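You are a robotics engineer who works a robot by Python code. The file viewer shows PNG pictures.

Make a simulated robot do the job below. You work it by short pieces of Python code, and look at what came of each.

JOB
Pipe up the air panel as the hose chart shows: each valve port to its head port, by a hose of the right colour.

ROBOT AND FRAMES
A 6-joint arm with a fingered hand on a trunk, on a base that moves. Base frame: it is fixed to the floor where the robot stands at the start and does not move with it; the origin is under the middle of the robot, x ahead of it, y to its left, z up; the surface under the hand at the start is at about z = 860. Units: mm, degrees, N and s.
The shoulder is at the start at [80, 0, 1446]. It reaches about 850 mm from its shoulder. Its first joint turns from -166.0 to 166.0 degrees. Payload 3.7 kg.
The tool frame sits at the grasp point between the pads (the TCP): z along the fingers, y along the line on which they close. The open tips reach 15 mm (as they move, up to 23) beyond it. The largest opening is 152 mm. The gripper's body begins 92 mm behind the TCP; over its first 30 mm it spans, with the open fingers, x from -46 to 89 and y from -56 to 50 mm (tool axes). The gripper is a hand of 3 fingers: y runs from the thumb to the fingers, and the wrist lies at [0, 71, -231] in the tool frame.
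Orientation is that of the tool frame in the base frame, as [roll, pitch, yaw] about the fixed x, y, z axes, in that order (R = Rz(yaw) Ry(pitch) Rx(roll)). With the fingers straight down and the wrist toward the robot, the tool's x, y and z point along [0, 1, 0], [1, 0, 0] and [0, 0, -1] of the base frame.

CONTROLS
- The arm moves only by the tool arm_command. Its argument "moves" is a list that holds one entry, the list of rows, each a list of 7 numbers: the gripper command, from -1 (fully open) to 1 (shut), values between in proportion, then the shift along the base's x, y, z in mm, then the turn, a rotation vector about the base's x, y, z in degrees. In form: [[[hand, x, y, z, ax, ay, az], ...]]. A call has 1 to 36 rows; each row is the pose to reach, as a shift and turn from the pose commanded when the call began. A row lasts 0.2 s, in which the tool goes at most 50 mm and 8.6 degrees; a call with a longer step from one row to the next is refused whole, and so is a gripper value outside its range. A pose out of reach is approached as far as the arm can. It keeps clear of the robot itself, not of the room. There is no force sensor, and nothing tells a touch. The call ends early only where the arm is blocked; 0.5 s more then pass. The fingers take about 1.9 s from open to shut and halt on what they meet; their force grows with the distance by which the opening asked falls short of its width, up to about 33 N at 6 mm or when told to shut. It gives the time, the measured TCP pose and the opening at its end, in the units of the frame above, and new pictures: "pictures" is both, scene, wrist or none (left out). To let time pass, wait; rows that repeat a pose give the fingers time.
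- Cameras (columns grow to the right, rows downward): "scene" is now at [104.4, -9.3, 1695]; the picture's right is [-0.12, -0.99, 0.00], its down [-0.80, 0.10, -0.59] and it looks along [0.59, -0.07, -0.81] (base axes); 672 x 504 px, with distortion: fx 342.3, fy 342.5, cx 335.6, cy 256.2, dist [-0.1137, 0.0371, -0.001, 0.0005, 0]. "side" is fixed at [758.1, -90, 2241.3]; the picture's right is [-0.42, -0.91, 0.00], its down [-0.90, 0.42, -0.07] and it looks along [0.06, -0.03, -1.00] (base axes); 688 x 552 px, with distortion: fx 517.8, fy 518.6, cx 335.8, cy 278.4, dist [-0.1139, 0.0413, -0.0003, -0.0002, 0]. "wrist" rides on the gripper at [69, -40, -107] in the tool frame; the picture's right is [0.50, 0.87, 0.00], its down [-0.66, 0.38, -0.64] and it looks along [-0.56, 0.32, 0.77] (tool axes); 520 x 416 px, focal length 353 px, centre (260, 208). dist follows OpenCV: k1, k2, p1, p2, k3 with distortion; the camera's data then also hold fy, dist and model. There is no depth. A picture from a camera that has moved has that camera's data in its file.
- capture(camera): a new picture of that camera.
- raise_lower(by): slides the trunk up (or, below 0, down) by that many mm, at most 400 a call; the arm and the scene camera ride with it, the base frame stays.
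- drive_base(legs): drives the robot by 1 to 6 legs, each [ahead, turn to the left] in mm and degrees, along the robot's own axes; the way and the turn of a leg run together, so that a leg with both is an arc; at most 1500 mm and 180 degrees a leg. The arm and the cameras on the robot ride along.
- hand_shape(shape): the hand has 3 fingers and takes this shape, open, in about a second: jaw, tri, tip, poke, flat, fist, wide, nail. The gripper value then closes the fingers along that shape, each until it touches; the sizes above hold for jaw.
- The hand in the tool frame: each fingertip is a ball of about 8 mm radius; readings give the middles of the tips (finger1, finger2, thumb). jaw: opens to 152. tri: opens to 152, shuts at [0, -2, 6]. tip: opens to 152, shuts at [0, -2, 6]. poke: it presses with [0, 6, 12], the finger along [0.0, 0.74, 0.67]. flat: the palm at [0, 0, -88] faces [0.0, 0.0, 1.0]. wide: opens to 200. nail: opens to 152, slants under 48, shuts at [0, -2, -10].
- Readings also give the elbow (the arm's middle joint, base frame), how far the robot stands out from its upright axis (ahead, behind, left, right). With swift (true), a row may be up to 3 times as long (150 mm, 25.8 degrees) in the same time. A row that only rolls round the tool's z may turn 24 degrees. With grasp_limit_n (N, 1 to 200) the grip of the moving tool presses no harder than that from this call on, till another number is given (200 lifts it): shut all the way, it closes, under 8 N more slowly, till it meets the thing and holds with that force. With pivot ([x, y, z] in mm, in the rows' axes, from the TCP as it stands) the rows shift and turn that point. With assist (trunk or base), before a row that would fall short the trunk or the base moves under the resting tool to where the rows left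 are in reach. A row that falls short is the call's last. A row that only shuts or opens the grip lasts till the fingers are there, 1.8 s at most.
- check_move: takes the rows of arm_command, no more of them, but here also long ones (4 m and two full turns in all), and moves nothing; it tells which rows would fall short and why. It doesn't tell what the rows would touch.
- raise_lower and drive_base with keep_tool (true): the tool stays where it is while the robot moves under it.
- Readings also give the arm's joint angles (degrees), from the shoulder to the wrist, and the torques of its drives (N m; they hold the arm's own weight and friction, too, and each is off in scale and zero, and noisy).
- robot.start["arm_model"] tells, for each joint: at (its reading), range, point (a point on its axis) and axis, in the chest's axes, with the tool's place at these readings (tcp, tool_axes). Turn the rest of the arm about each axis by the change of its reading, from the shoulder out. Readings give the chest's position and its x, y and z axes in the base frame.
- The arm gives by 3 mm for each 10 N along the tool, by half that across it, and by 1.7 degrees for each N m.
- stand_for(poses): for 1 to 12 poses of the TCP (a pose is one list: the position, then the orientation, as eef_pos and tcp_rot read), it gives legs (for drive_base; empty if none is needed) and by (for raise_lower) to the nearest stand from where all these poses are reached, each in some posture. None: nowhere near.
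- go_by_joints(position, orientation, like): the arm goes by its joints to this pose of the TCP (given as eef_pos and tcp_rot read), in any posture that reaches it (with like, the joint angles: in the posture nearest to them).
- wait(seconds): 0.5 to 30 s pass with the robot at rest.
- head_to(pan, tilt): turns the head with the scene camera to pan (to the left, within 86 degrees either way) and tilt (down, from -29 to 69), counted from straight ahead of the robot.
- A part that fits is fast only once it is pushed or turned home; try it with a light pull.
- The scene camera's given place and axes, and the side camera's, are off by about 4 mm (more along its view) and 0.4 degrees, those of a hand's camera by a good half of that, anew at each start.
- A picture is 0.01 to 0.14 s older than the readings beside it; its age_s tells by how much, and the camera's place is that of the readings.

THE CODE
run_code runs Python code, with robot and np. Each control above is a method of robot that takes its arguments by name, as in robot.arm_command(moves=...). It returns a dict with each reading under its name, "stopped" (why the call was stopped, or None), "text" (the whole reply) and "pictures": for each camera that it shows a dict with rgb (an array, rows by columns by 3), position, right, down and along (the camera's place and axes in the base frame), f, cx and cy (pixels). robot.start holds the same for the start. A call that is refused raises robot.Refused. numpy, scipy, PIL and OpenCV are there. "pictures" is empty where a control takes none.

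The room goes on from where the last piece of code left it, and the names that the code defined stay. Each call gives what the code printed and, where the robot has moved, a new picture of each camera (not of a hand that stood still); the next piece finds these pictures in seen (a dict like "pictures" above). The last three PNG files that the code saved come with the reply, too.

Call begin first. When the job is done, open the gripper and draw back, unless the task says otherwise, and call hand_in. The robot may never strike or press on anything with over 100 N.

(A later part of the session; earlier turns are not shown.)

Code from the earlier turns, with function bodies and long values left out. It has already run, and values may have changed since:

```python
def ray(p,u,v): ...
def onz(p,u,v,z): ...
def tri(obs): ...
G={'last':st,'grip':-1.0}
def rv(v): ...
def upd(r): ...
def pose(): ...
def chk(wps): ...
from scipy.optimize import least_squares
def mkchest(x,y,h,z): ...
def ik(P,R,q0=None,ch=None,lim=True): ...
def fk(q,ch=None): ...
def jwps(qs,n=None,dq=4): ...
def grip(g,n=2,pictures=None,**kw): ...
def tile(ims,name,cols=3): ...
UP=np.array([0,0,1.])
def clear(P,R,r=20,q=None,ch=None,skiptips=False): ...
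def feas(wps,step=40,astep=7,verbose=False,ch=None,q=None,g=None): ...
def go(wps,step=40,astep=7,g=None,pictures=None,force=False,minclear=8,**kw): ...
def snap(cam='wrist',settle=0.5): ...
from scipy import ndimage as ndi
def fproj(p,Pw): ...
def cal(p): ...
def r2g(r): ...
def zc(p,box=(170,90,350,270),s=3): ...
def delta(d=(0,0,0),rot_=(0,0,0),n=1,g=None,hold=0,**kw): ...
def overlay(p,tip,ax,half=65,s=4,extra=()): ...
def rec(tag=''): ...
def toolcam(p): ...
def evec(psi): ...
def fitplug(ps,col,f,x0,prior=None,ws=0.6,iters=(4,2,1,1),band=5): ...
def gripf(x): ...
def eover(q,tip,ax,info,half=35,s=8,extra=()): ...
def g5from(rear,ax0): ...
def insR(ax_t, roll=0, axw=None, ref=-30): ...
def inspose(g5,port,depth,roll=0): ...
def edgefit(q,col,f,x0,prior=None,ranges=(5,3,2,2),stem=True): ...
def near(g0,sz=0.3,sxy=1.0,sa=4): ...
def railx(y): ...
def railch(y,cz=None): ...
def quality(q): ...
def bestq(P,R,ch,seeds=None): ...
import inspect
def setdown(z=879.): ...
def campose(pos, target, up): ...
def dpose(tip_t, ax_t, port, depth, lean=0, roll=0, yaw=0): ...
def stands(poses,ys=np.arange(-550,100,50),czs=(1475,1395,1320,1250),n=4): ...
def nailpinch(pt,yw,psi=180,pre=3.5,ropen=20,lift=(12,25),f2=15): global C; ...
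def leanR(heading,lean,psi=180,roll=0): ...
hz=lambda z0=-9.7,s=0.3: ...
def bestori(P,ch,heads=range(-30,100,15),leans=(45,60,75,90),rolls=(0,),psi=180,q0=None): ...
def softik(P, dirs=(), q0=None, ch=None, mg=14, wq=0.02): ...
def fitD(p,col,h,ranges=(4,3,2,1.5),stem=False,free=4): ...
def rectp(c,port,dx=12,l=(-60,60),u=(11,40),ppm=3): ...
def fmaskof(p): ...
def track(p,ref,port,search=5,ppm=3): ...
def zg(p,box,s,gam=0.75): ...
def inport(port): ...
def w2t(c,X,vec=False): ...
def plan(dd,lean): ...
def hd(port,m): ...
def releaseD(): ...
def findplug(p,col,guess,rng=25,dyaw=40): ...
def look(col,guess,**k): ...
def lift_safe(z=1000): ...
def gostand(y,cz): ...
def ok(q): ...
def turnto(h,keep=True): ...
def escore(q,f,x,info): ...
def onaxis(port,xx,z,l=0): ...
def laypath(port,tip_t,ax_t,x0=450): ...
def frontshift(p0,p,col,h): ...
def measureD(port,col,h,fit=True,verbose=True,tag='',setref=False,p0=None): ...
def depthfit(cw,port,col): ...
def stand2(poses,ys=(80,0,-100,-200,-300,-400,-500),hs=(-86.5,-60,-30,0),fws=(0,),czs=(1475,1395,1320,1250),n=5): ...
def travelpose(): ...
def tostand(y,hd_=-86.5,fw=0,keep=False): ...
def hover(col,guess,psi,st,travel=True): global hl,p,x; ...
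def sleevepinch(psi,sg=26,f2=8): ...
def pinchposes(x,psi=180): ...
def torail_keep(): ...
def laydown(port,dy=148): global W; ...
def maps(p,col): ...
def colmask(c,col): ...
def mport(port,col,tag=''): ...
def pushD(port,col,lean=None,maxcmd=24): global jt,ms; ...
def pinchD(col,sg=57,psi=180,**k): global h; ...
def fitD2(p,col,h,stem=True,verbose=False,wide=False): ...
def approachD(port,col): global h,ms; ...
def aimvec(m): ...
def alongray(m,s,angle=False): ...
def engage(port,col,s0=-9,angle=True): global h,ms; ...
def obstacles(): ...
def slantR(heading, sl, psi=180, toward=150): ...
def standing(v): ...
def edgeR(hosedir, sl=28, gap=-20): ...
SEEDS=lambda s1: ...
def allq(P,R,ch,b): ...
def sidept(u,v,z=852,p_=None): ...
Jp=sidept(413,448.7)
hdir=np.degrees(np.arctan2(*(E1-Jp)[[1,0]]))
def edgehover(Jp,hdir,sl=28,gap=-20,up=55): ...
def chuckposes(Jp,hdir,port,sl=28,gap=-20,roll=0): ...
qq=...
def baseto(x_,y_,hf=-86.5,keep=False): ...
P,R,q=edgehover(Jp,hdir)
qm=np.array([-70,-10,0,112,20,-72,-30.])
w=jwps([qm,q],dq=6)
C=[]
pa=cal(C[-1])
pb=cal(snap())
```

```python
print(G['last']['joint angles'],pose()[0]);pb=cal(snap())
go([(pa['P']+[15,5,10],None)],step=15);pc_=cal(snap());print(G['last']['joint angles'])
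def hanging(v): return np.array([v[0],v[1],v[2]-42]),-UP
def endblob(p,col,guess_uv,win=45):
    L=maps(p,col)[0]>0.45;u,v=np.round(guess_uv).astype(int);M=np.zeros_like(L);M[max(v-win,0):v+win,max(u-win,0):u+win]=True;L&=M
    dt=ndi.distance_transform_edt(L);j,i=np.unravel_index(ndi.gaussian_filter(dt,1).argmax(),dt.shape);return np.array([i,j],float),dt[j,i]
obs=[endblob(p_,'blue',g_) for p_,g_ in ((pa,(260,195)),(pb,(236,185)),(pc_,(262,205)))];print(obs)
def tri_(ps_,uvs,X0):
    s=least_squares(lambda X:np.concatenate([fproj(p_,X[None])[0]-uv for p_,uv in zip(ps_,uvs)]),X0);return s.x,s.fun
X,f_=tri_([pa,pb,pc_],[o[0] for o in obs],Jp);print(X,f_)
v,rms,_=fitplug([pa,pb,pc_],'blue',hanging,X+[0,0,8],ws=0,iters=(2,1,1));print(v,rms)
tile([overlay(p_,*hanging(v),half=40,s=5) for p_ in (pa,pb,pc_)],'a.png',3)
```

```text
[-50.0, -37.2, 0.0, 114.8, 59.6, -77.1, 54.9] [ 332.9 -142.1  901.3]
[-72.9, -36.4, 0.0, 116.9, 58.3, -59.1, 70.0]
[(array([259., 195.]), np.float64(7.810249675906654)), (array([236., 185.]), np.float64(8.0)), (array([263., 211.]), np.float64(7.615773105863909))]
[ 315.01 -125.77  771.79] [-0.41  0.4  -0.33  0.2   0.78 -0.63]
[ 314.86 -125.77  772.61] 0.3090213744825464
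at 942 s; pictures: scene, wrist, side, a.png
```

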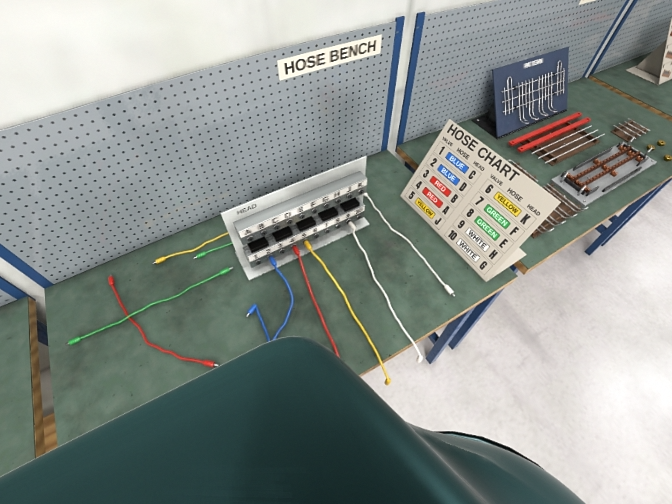

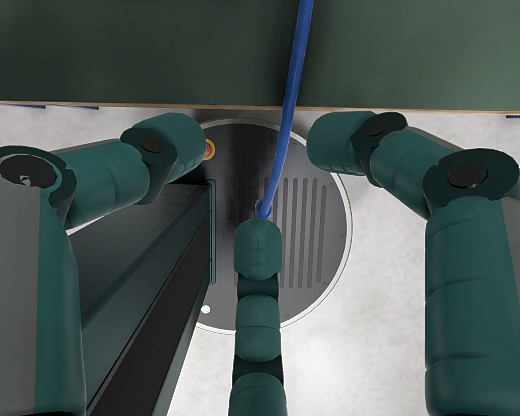

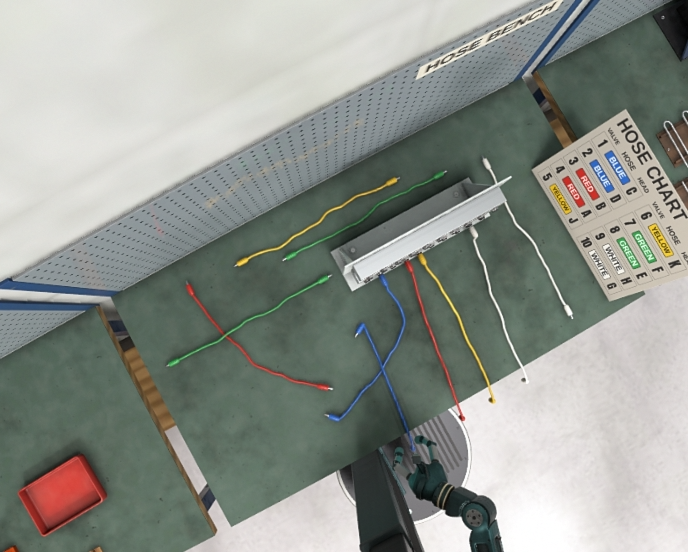

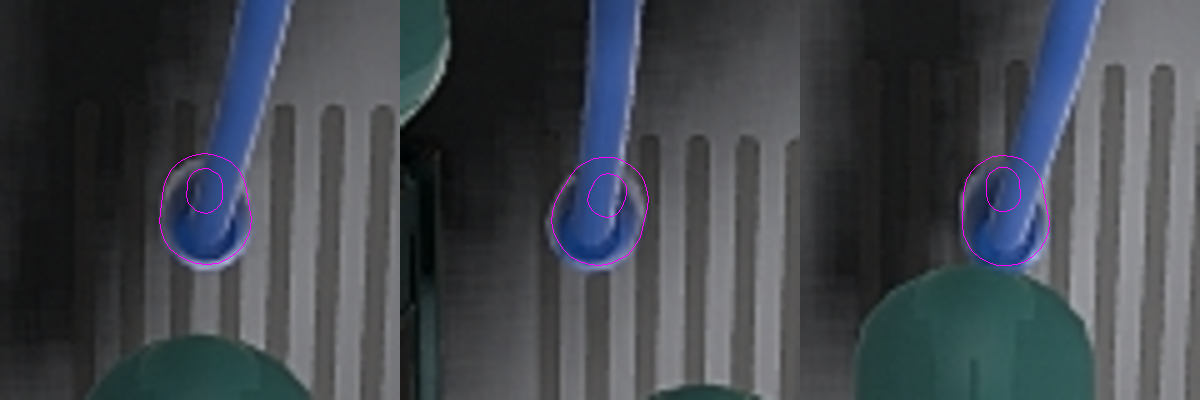

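```python
Jp=v.copy();R=edgeR(-3,28,-25)
def gripP(Jp,R,s=31,up=0): return Jp+[0,0,-(42-s)+up]-R@[0,0,6.]
W=[(gripP(Jp,R,up=110)+[8,0,0],R),(gripP(Jp,R,up=50),R),(gripP(Jp,R),R)]
print(feas(W,verbose=False));print(chk(W))
```

```text
{'margin': 26.5, 'err': 0.0, 'maxjump': 8.7, 'q': array([-55.14, -28.62,   0.  ,  76.12,  74.17, -58.37,  27.95]), 'clear': (43.8, 'table', 'thtip')}
every row is in reach
fingertips at the last pose, as now bent (base frame): [[329.0, -152.0, 769.0], [288.0, -127.0, 748.0], [328.0, -99.0, 770.0]]
at 942 s; pictures: scene, wrist, side
```

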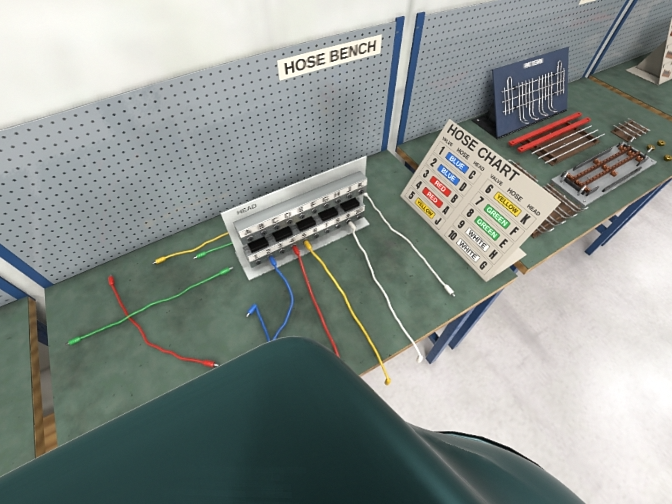

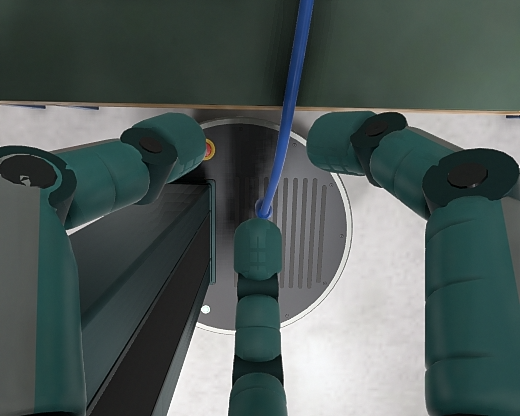

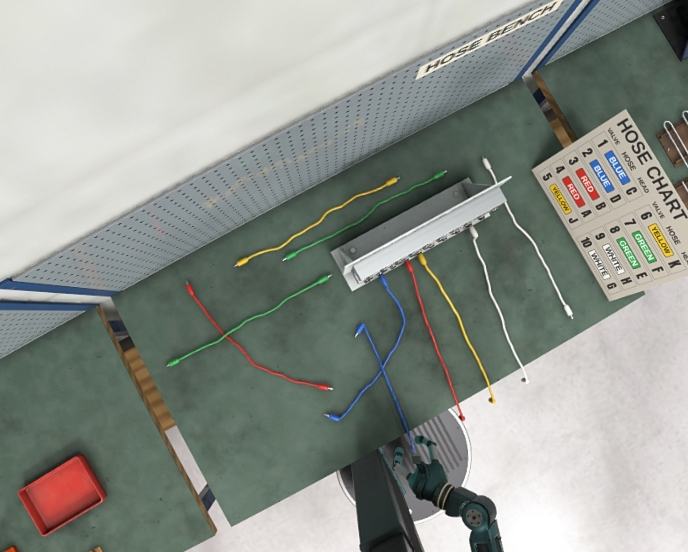

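```python
go([(gripP(Jp,R,30,110)+[8,0,0],R),(gripP(Jp,R,30,45),R)],step=20,g=r2g(25));upd(robot.wait(seconds=1));pd=cal(snap())
uv,_=endblob(pd,'blue',fproj(pd,Jp[None])[0],30);X,f_=tri_([pa,pb,pc_,pd],[o[0] for o in obs]+[uv],Jp);print(X,f_)
v,info=edgefit(pd,'blue',hanging,X,stem=False,ranges=(4,3,2,1.5));print(v,info['n'],info['rms'])
Jp=np.array(onz(pd,*fproj(pd,v[None])[0],(v[2]+X[2])/2));print(Jp)
go([(gripP(Jp,R,30,0),R)],step=10);C=[];rec('down');pe=cal(C[-1])
v2,info2=edgefit(pe,'blue',hanging,Jp,stem=False,ranges=(4,3,2,1.5));print(v2,w2t(pe,v2))
tile([eover(pd,*hanging(v),info,half=40,s=5),eover(pe,*hanging(v2),info2,half=40,s=5)],'a.png',2)
```

```text
[ 313.07 -125.66  762.59] [-0.78  0.78  0.07  0.94  0.26 -0.75  0.27 -0.68]
[ 314.39 -126.1   773.06] 128 0.40685174896892357
[ 313.79 -126.11  767.83]
down [ 310.7 -126.3  760.5] 33.5 [ 20.8  12.5   6.  -22.3  11.6   5.7   0.1 -24.9   5.7]
[ 312.86 -126.02  772.29] [ 6.8  -3.61 -9.15]
at 948 s; pictures: scene, wrist, side, a.png
```

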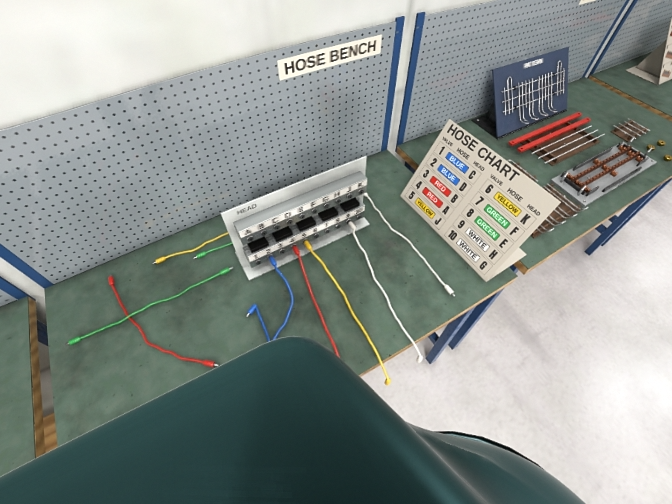

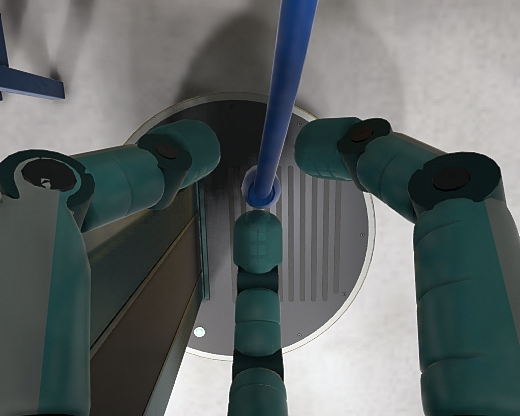

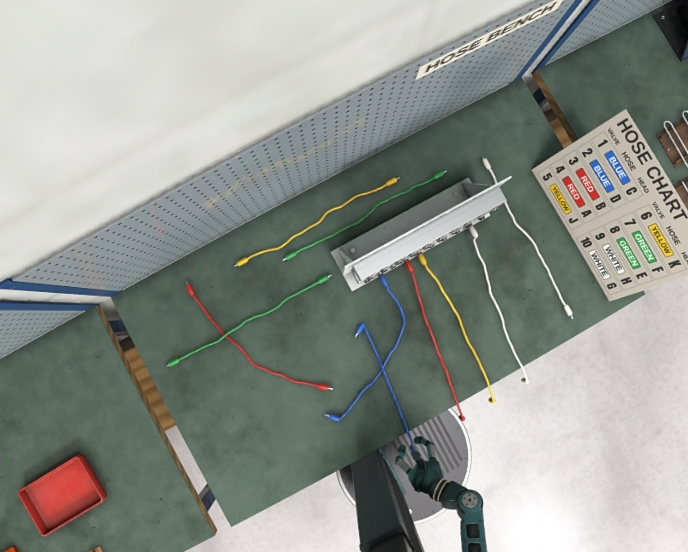

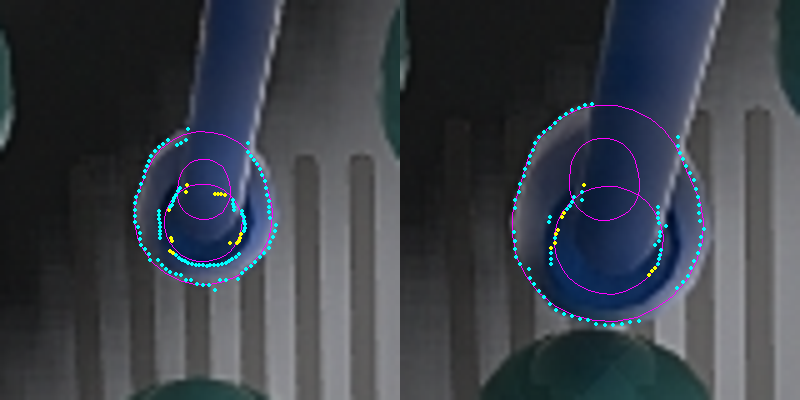

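```python
Jp=np.array([313.5,-126,773.]);go([(gripP(Jp,R,29.5,0),R)],step=10)
grip(1,3,grasp_limit_n=5);rec('shut');grip(1,2,grasp_limit_n=10);grip(1,2,grasp_limit_n=18);rec('firm')
delta([5,0,25],n=3);rec('lift')
ax_t=R.T@-UP;g5=g5from(np.array([0,0,6.])-ax_t*12.5,ax_t);q_=toolcam(C[-1]);g5n,info=edgefit(q_,'blue',gripf,g5,stem=False,ranges=(5,4,3,2,1.5),prior=near(g5,3,2,6));print(g5,g5n,gripf(g5n))
tile([zc(c_,(200,120,320,240),4) for c_ in C[-3:]]+[eover(q_,*gripf(g5n),info,half=40,s=6)],'a.png',2)
```

```text
shut [ 311.9 -125.   766. ] 10.4 [ 10.8   5.7   5.8 -11.9   7.1   5.9  -0.4 -13.    6.1]
firm [ 311.9 -125.   766. ] 10.5 [ 10.    5.9   5.9 -11.2   6.2   4.4  -0.3 -11.2   4.7]
lift [ 316.2 -126.3  792.7] 10.5 [ 10.    5.9   5.9 -11.2   6.2   4.4  -0.3 -11.2   4.7]
[  0.2   -0.12   5.56 -14.   -24.25] [ -3.26   0.56   5.07 -17.5  -32.9 ] (array([-19.29,   9.1 ,  28.95]), array([-0.53,  0.28,  0.8 ]))
at 954 s; pictures: scene, wrist, side, a.png
```

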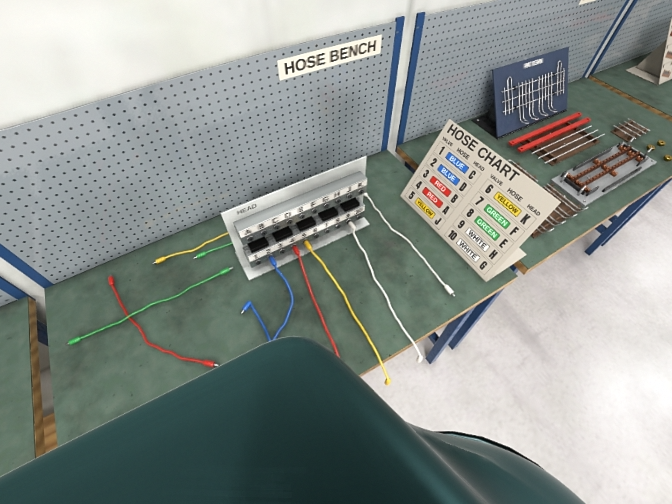

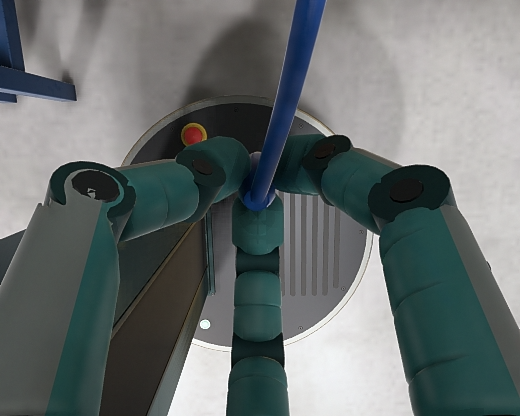

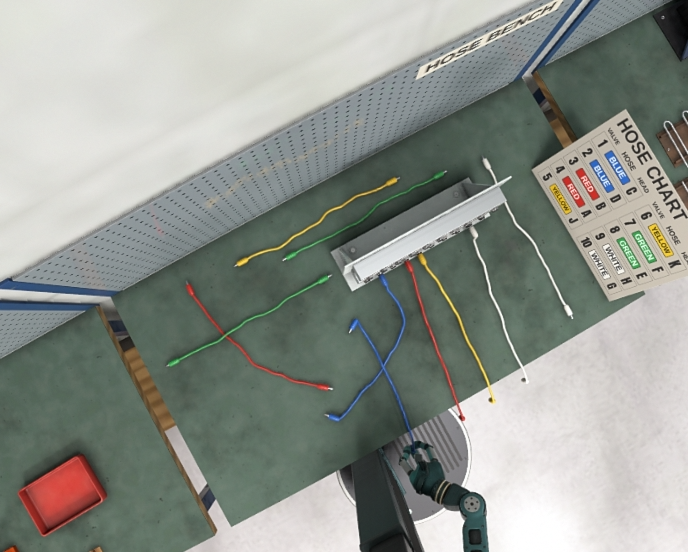

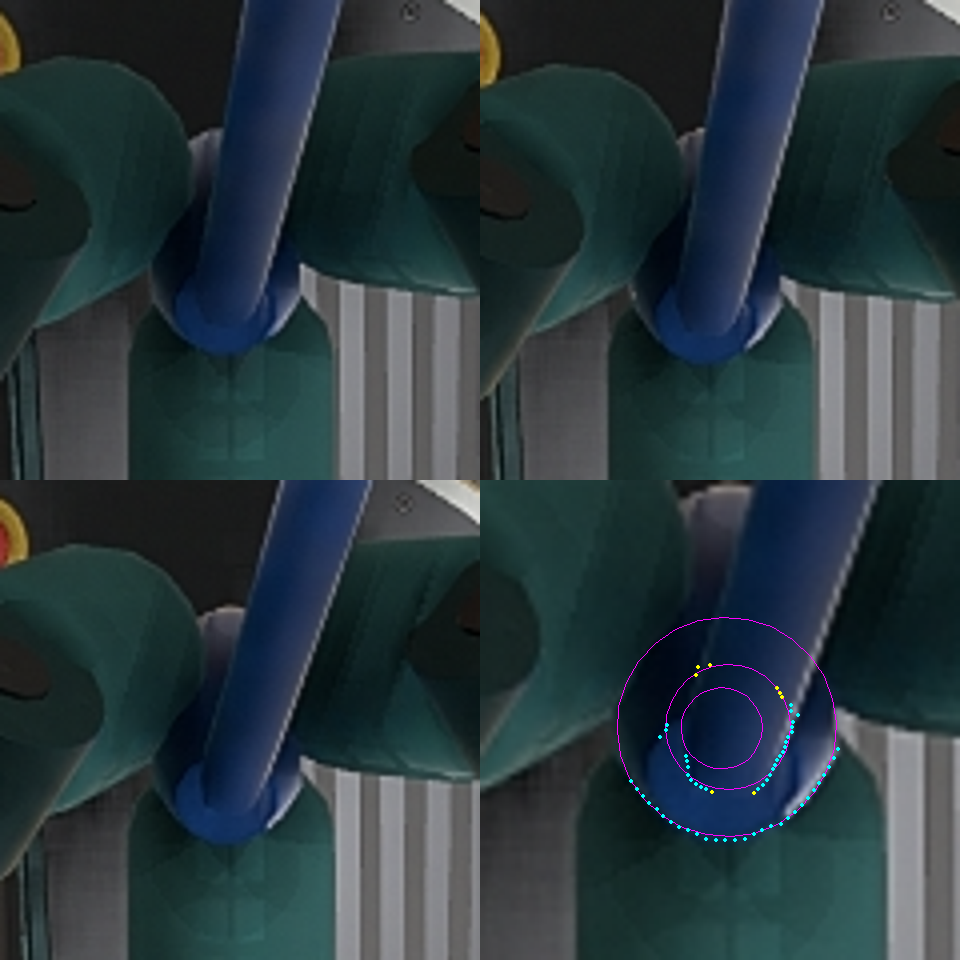

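```python
def slantax(sl,side=0): 
    a_=rv(np.cross([0,0,1.],evec(150))*sl)@np.array([0,0,1.]);return rv(evec(150)*side)@a_
def fitC(p,col,starts,stem=False,verbose=False,pr=(2,1.5,6)):
    q=toolcam(p);out=[]
    for g in starts:
        try: gn,info=edgefit(q,col,gripf,g,stem=stem,ranges=(4,3,2,1.5),prior=near(g,*pr))
        except Exception: continue
        out.append((escore(q,gripf,gn,info),gn,info))
        if verbose: print(round(out[-1][0],1),gn.round(1),gripf(gn)[0])
    b=max(out,key=lambda o:o[0]);return b[1],b[2]
def rearstarts(p,uv,ds=(119,123),sls=(10,16,22,28),sides=(0,)):
    q=toolcam(p);rd=ray(q,*uv);rd=rd[1] if isinstance(rd,tuple) else rd;rd=rd/np.linalg.norm(rd)
    return [g5from(q['position']+rd*d_,slantax(s_,t_)) for d_ in ds for s_ in sls for t_ in sides]
g5,info=fitC(C[-1],'blue',rearstarts(C[-1],(256.5,199),ds=(122,127,132)),verbose=True)
tile([eover(toolcam(C[-1]),*gripf(g5),info,half=40,s=6)],'a.png',1)
for roll in (-60,-45,-30,0,30,45,60):
    P_,R_=inspose(g5,'1',11,roll);ch=railch(-95,1395);q_=bestq(P_,R_,ch,seeds=[[-85,10,0,90,-40,-55,-30]])
    if q_ is not None: print(roll,q_.round(),clear(P_,R_,13,q_,ch))
```

```text
31.7 [ 2.9 -2.7  0.3 -7.7 -7.9] [-1.18  1.37 29.77]
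23.8 [  0.6  -1.7   2.2  -9.7 -15.2] [-7.23  3.31 30.71]
24.6 [ -0.9  -0.7   4.1 -11.2 -18.1] [-10.15   5.05  32.02]
24.7 [ -1.2  -0.4   4.5 -11.7 -17.5] [-10.12   5.55  32.5 ]
31.5 [ 2.  -1.9  1.6 -9.8 -7.5] [-1.88  3.19 30.88]
27.1 [  0.6  -1.2   3.  -10.4  -9.6] [-4.35  4.19 32.12]
25.5 [ -1.8  -0.1   5.4 -11.1 -17.8] [-10.94   5.61  33.45]
24.5 [ -2.    0.3   5.7 -13.8 -17.2] [-10.76   7.29  33.47]
28.1 [-4.4  0.6 10.6 -0.5 -6.7] [-7.96  0.8  40.4 ]
24.4 [ -0.6  -0.5   4.3 -11.7 -12.6] [-7.08  5.53 32.98]
21.5 [ -2.7   0.7   6.9 -13.4 -15.4] [-10.53   7.59  34.98]
24.7 [ -2.    0.1   5.8 -11.9 -16.9] [-10.69   6.25  33.82]
-30 [ -96.   30.    0.   29. -105.  -56.   28.] (-16.2, 'table', 'cam')
0 [-92.  22.   0.  56. -63. -43.   5.] (-21.2, 'table', 'cam')
30 [-85.  21.   0.  64. -20. -41. -15.] (-9.9, 'table', 'cam')
45 [-81.  21.   0.  63.   1. -42. -23.] (1.1, 'table', 'cam')
60 [-77.  23.   0.  60.  21. -44. -31.] (14.6, 'valveblk', 'f2tip')
at 954 s; pictures: a.png
```

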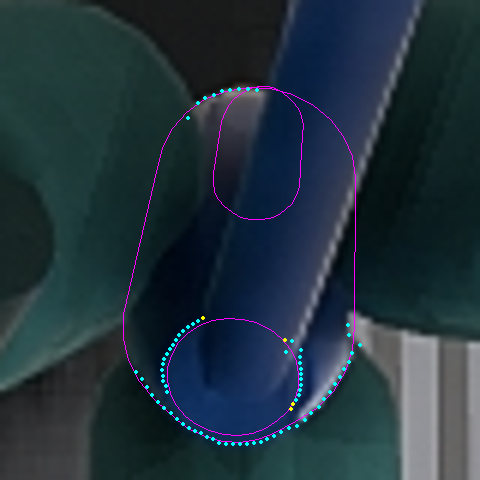

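```python
tip_t,ax_t=gripf(g5)
def chuckR(ax_t,pitch,roll,yaw=3.6):
    # plug pointing `pitch` degrees below level toward `yaw`; camera gap rolled `roll` from down toward the left
    return rv(UP*yaw)@rv([0,pitch,0])@insR(ax_t,roll,axw=np.array([1.,0,0]))
R0=pose()[1];print(R0@ax_t,R0@evec(-30))
W=[([345,-135,880],R0),([380,-170,980],chuckR(ax_t,65,150)),([470,-230,1100],chuckR(ax_t,45,110)),([600,-230,1240],chuckR(ax_t,20,75)),([660,-190,1350],chuckR(ax_t,0,55))]
for k in range(1,len(W)+1): print(feas(W[:k],30,7))
print(chk(W))
```

```text
[ 0.3  -0.03 -0.95] [0.88 0.03 0.47]
{'margin': 30.5, 'err': 0.0, 'maxjump': 6.9, 'q': array([-61.73, -35.48,   0.  , 108.98,  62.56, -63.11,  58.3 ]), 'clear': (34.2, 'table', 'thtip')}
{'margin': 3.9, 'err': 0.0, 'maxjump': 12.4, 'q': array([ -46.11,  -22.93,    0.  ,  124.6 ,   57.59, -111.05,   48.96]), 'clear': (34.2, 'table', 'thtip')}
{'margin': 0.0, 'err': 129.8, 'maxjump': 12.4, 'q': array([ -44.99,    2.48,    0.  ,  132.27,   61.35, -115.  ,   32.26]), 'clear': (34.2, 'table', 'thtip')}
{'margin': 0.0, 'err': 132.1, 'maxjump': 12.4, 'q': array([ -61.06,   24.21,    0.  ,  134.27,   40.73, -115.  ,    7.6 ]), 'clear': (34.2, 'table', 'thtip')}
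{'margin': 0.0, 'err': 132.1, 'maxjump': 12.4, 'q': array([ -76.49,   32.9 ,    0.  ,  135.69,   13.66, -115.  ,  -11.03]), 'clear': (34.2, 'table', 'thtip')}
would fall short: row 2, 3, 4, 5 (row 2: the arm would meet the robot's body; short by 52.0 mm and 15.0 degrees; no clear posture reaches the last pose from here; it does with the base -300.0 mm ahead and 0.0 to the left; it does with the tool turned by [3.0, -9.0, 11.0] degrees about the base axes; with assist the robot looks for a place from which the rows are in reach)
fingertips at the last pose, as now bent (base frame): [[664.0, -178.0, 1353.0], [667.0, -199.0, 1355.0], [663.0, -190.0, 1336.0]]
at 954 s; pictures: scene, wrist, side
```

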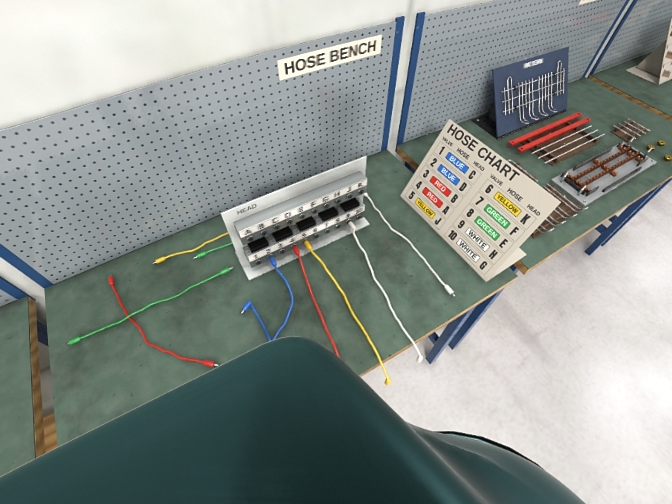

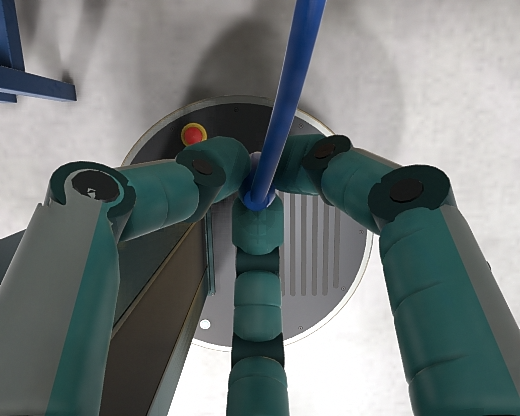

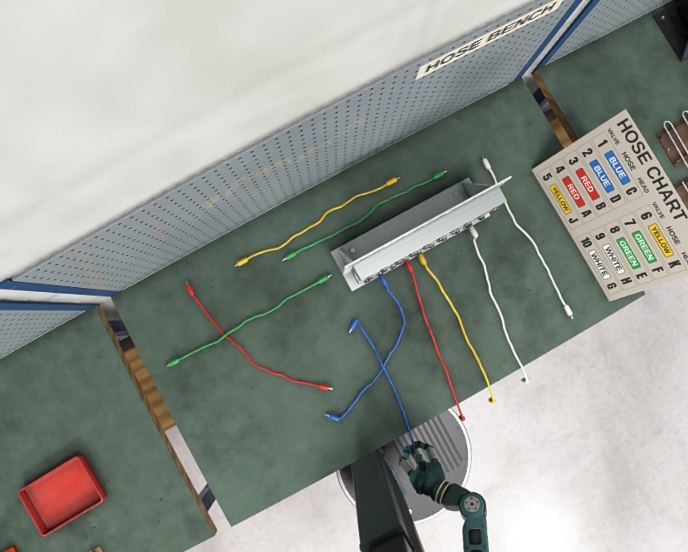

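```python
q1,_=ik([345,-135,880],R0)
q3,e=ik([650,-150,1150],leanR(30,72),[-70,10,0,120,10,-60,-90]);print(q3,e)
def showpath(qs,n=4):
    for qa,qb in zip(qs[:-1],qs[1:]):
        for t in np.arange(1,n+1)/n:
            P_,R_=fk(qa+(qb-qa)*t);print((qa+(qb-qa)*t).round(),P_.round(),'z',R_[:,2].round(2),'gap',(R_@evec(-30)).round(2))
q2=np.array([-66,-12,0,122,50,-62,0.])
showpath([q1,q2,q3])
```

```text
[-81.41  -0.17   0.   117.65  -9.13 -41.62 -93.45] 0.012341820311636317
[-63. -30.   0. 112.  59. -63.  44.] [ 425. -177.  930.] z [ 0.69 -0.11 -0.71] gap [0.71 0.31 0.63]
[-64. -24.   0. 115.  56. -63.  29.] [ 495. -204.  998.] z [ 0.87 -0.17 -0.47] gap [0.47 0.59 0.65]
[-65. -18.   0. 119.  53. -62.  15.] [ 550. -217. 1078.] z [ 0.97 -0.16 -0.18] gap [0.23 0.82 0.53]
[-66. -12.   0. 122.  50. -62.   0.] [ 587. -215. 1161.] z [ 0.99 -0.07  0.09] gap [0.04 0.96 0.28]
[-70.  -9.   0. 121.  35. -57. -23.] [ 607. -197. 1182.] z [0.96 0.12 0.23] gap [-0.05  0.95 -0.3 ]
[-74.  -6.   0. 120.  20. -52. -47.] [ 622. -168. 1185.] z [0.91 0.36 0.2 ] gap [-0.07  0.61 -0.79]
[-78.  -3.   0. 119.   6. -47. -70.] [ 636. -148. 1170.] z [ 0.86  0.51 -0.02] gap [-0.04  0.03 -1.  ]
[-81.  -0.   0. 118.  -9. -42. -93.] [ 650. -150. 1150.] z [ 0.82  0.48 -0.31] gap [ 0.02 -0.57 -0.82]
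at 954 s; pictures: none, as the robot has not moved
```

```python
def gapR(yaw,pitch,roll=0): return chuckR(np.array([0,0,1.]),pitch,roll,yaw)
go([([345,-135,880],R0)],step=20);qq=q2+(q3-q2)*.7
w=jwps([q2,qq],dq=4);print(feas(w,30,7));go(w,step=30,astep=7);p1=snap('side');pw1=snap('wrist',0)
W=[([650,-140,1270],gapR(55,0,-10)),([620,-150,1365],gapR(88,0,-20))];print(feas(W,30,7));go(W,step=30,astep=7)
tile([zc(p1,(300,260,500,460),3),zc(pw1,(110,60,410,360),2)],'a.png',2)
```

```text
{'margin': 25.0, 'err': 0.0, 'maxjump': 3.9, 'q': array([-76.79,  -3.72,   0.  , 118.95,   8.61, -47.73, -65.42]), 'clear': (23.2, 'table', 'thtip')}
{'margin': 27.5, 'err': 0.0, 'maxjump': 10.8, 'q': array([ -59.37,   37.23,    0.  ,   96.31,   75.42,  -84.18, -127.2 ]), 'clear': (192.4, 'headblk', 'th')}
at 966 s; pictures: scene, wrist, side, a.png
```

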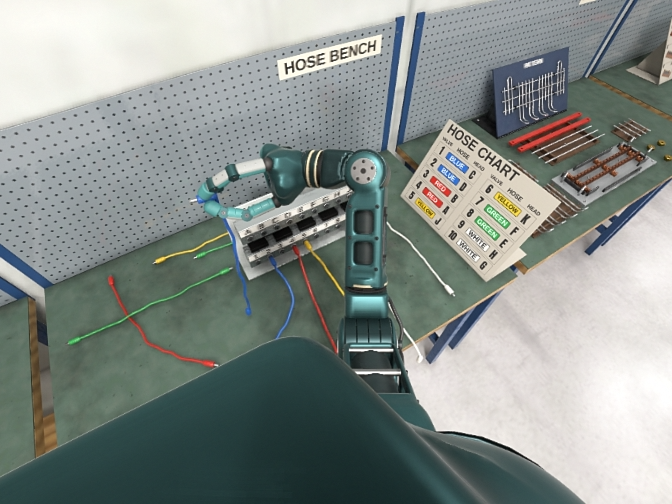

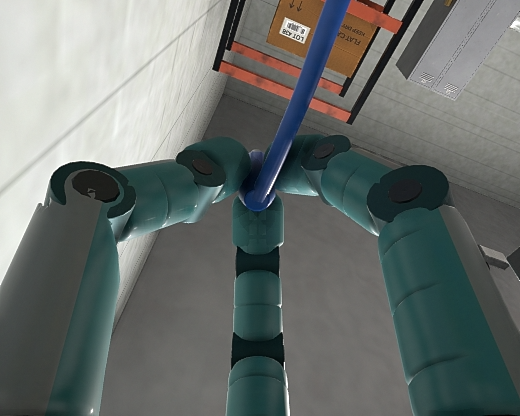

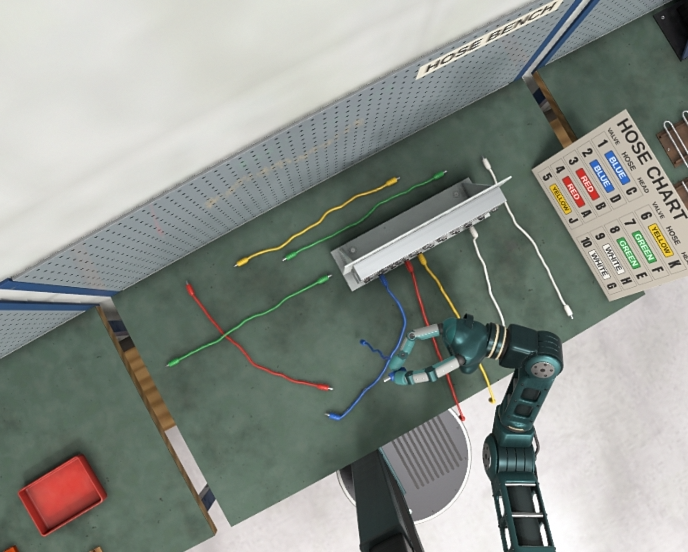

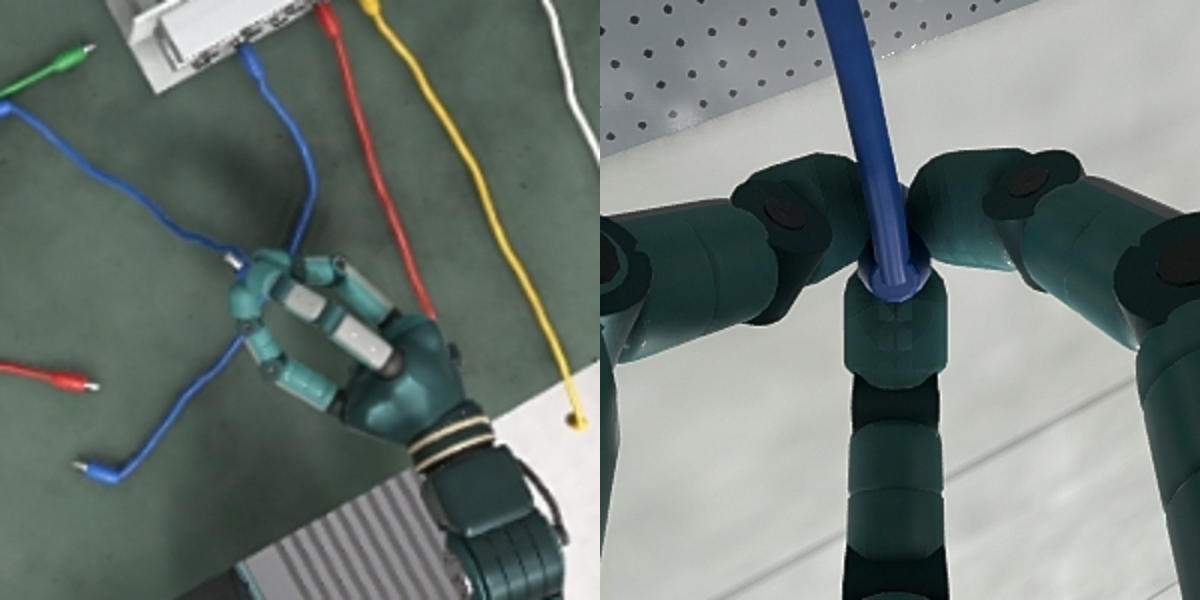

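```python
Pi,Ri=inspose(g5,'1',-60,55)
W=[(onaxis('1',560,1365,40),gapR(92,0,-25)),(onaxis('1',455,1345,50),gapR(98,0,-25)),(onaxis('1',455,1300,50),gapR(98,0,-25)),(onaxis('1',560,1275,35),gapR(70,5,-20)),(onaxis('1',700,1200,10),gapR(20,10,0)),(onaxis('1',720,1100),gapR(4,15,15)),
   (onaxis('1',715,1000),gapR(0,15,35)),(Pi+[0,0,25],Ri)]
print(feas(W,25,6));go(W[:2],step=20,astep=6);upd(robot.wait(seconds=1));go(W[2:],step=25,astep=5.5)
upd(robot.raise_lower(by=-80.,keep_tool=True))
p=snap();print(G['last']['joint angles']);tile([zg(p,(190,110,330,250),6)],'a.png',1)
```

```text
{'margin': 16.3, 'err': 0.0, 'maxjump': 11.9, 'q': array([-75.57,  11.26,   0.  ,  65.99,  18.69, -38.27, -35.  ]), 'clear': (34.9, 'table', 'cam')}
[-75.4, 8.7, 0.0, 86.6, 14.4, -55.8, -28.9]
at 982 s; pictures: scene, wrist, side, a.png
```

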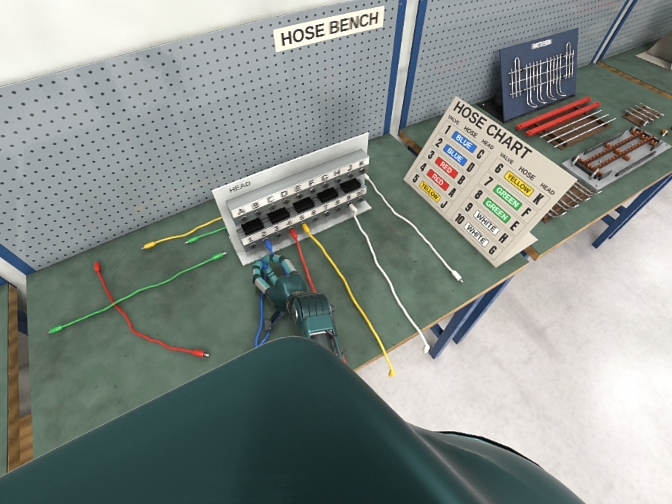

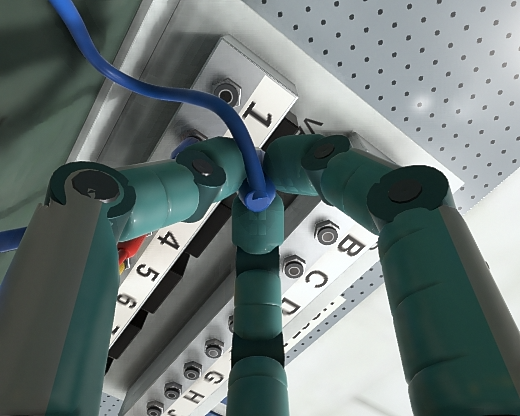

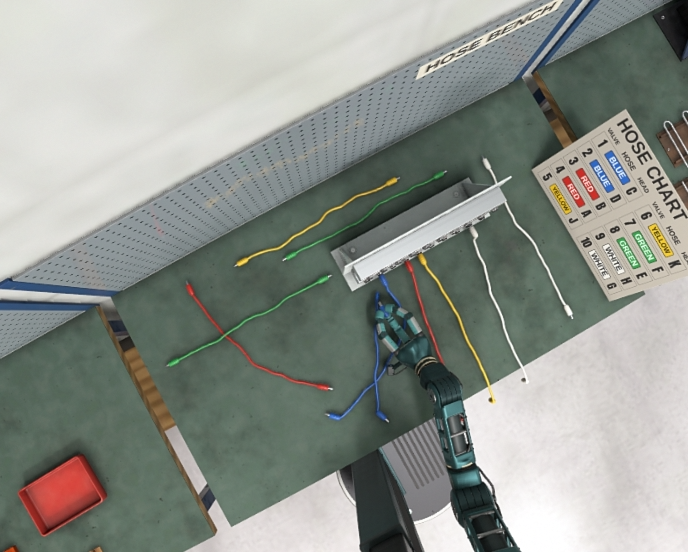

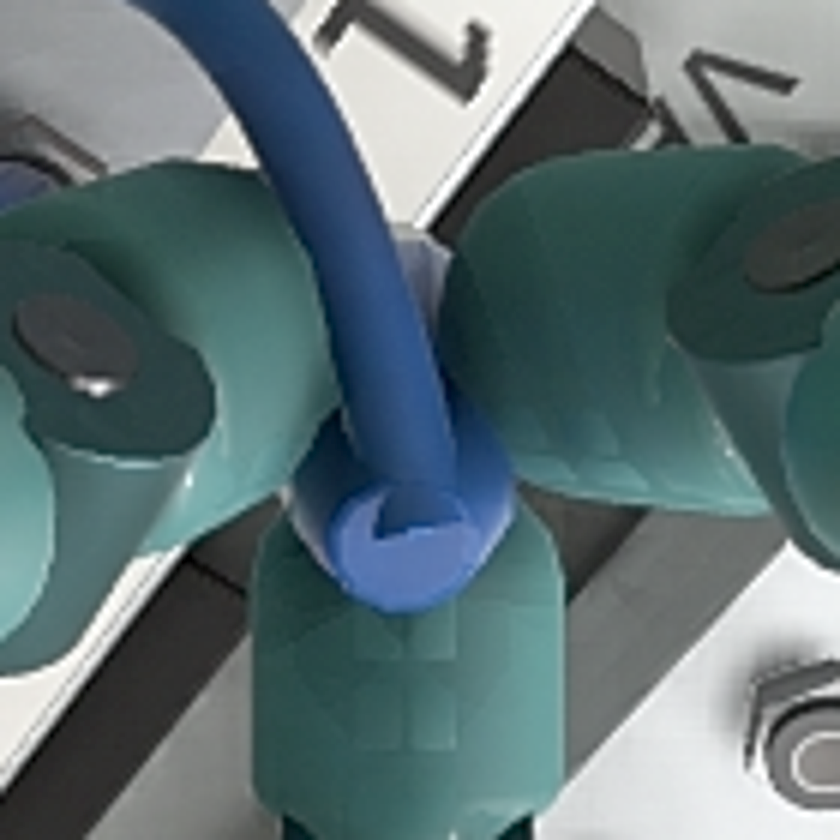

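```python
Pi,Ri=inspose(g5,'1',-35,62);go([(Pi+[0,0,2],Ri)],step=10,minclear=3);p_b=snap()
tile([zg(p_,(235,135,280,215),12,0.7) for p_ in (p,p_b,C[-1])],'a.png',3)
```

```text
at 987 s; pictures: scene, wrist, side, a.png
```

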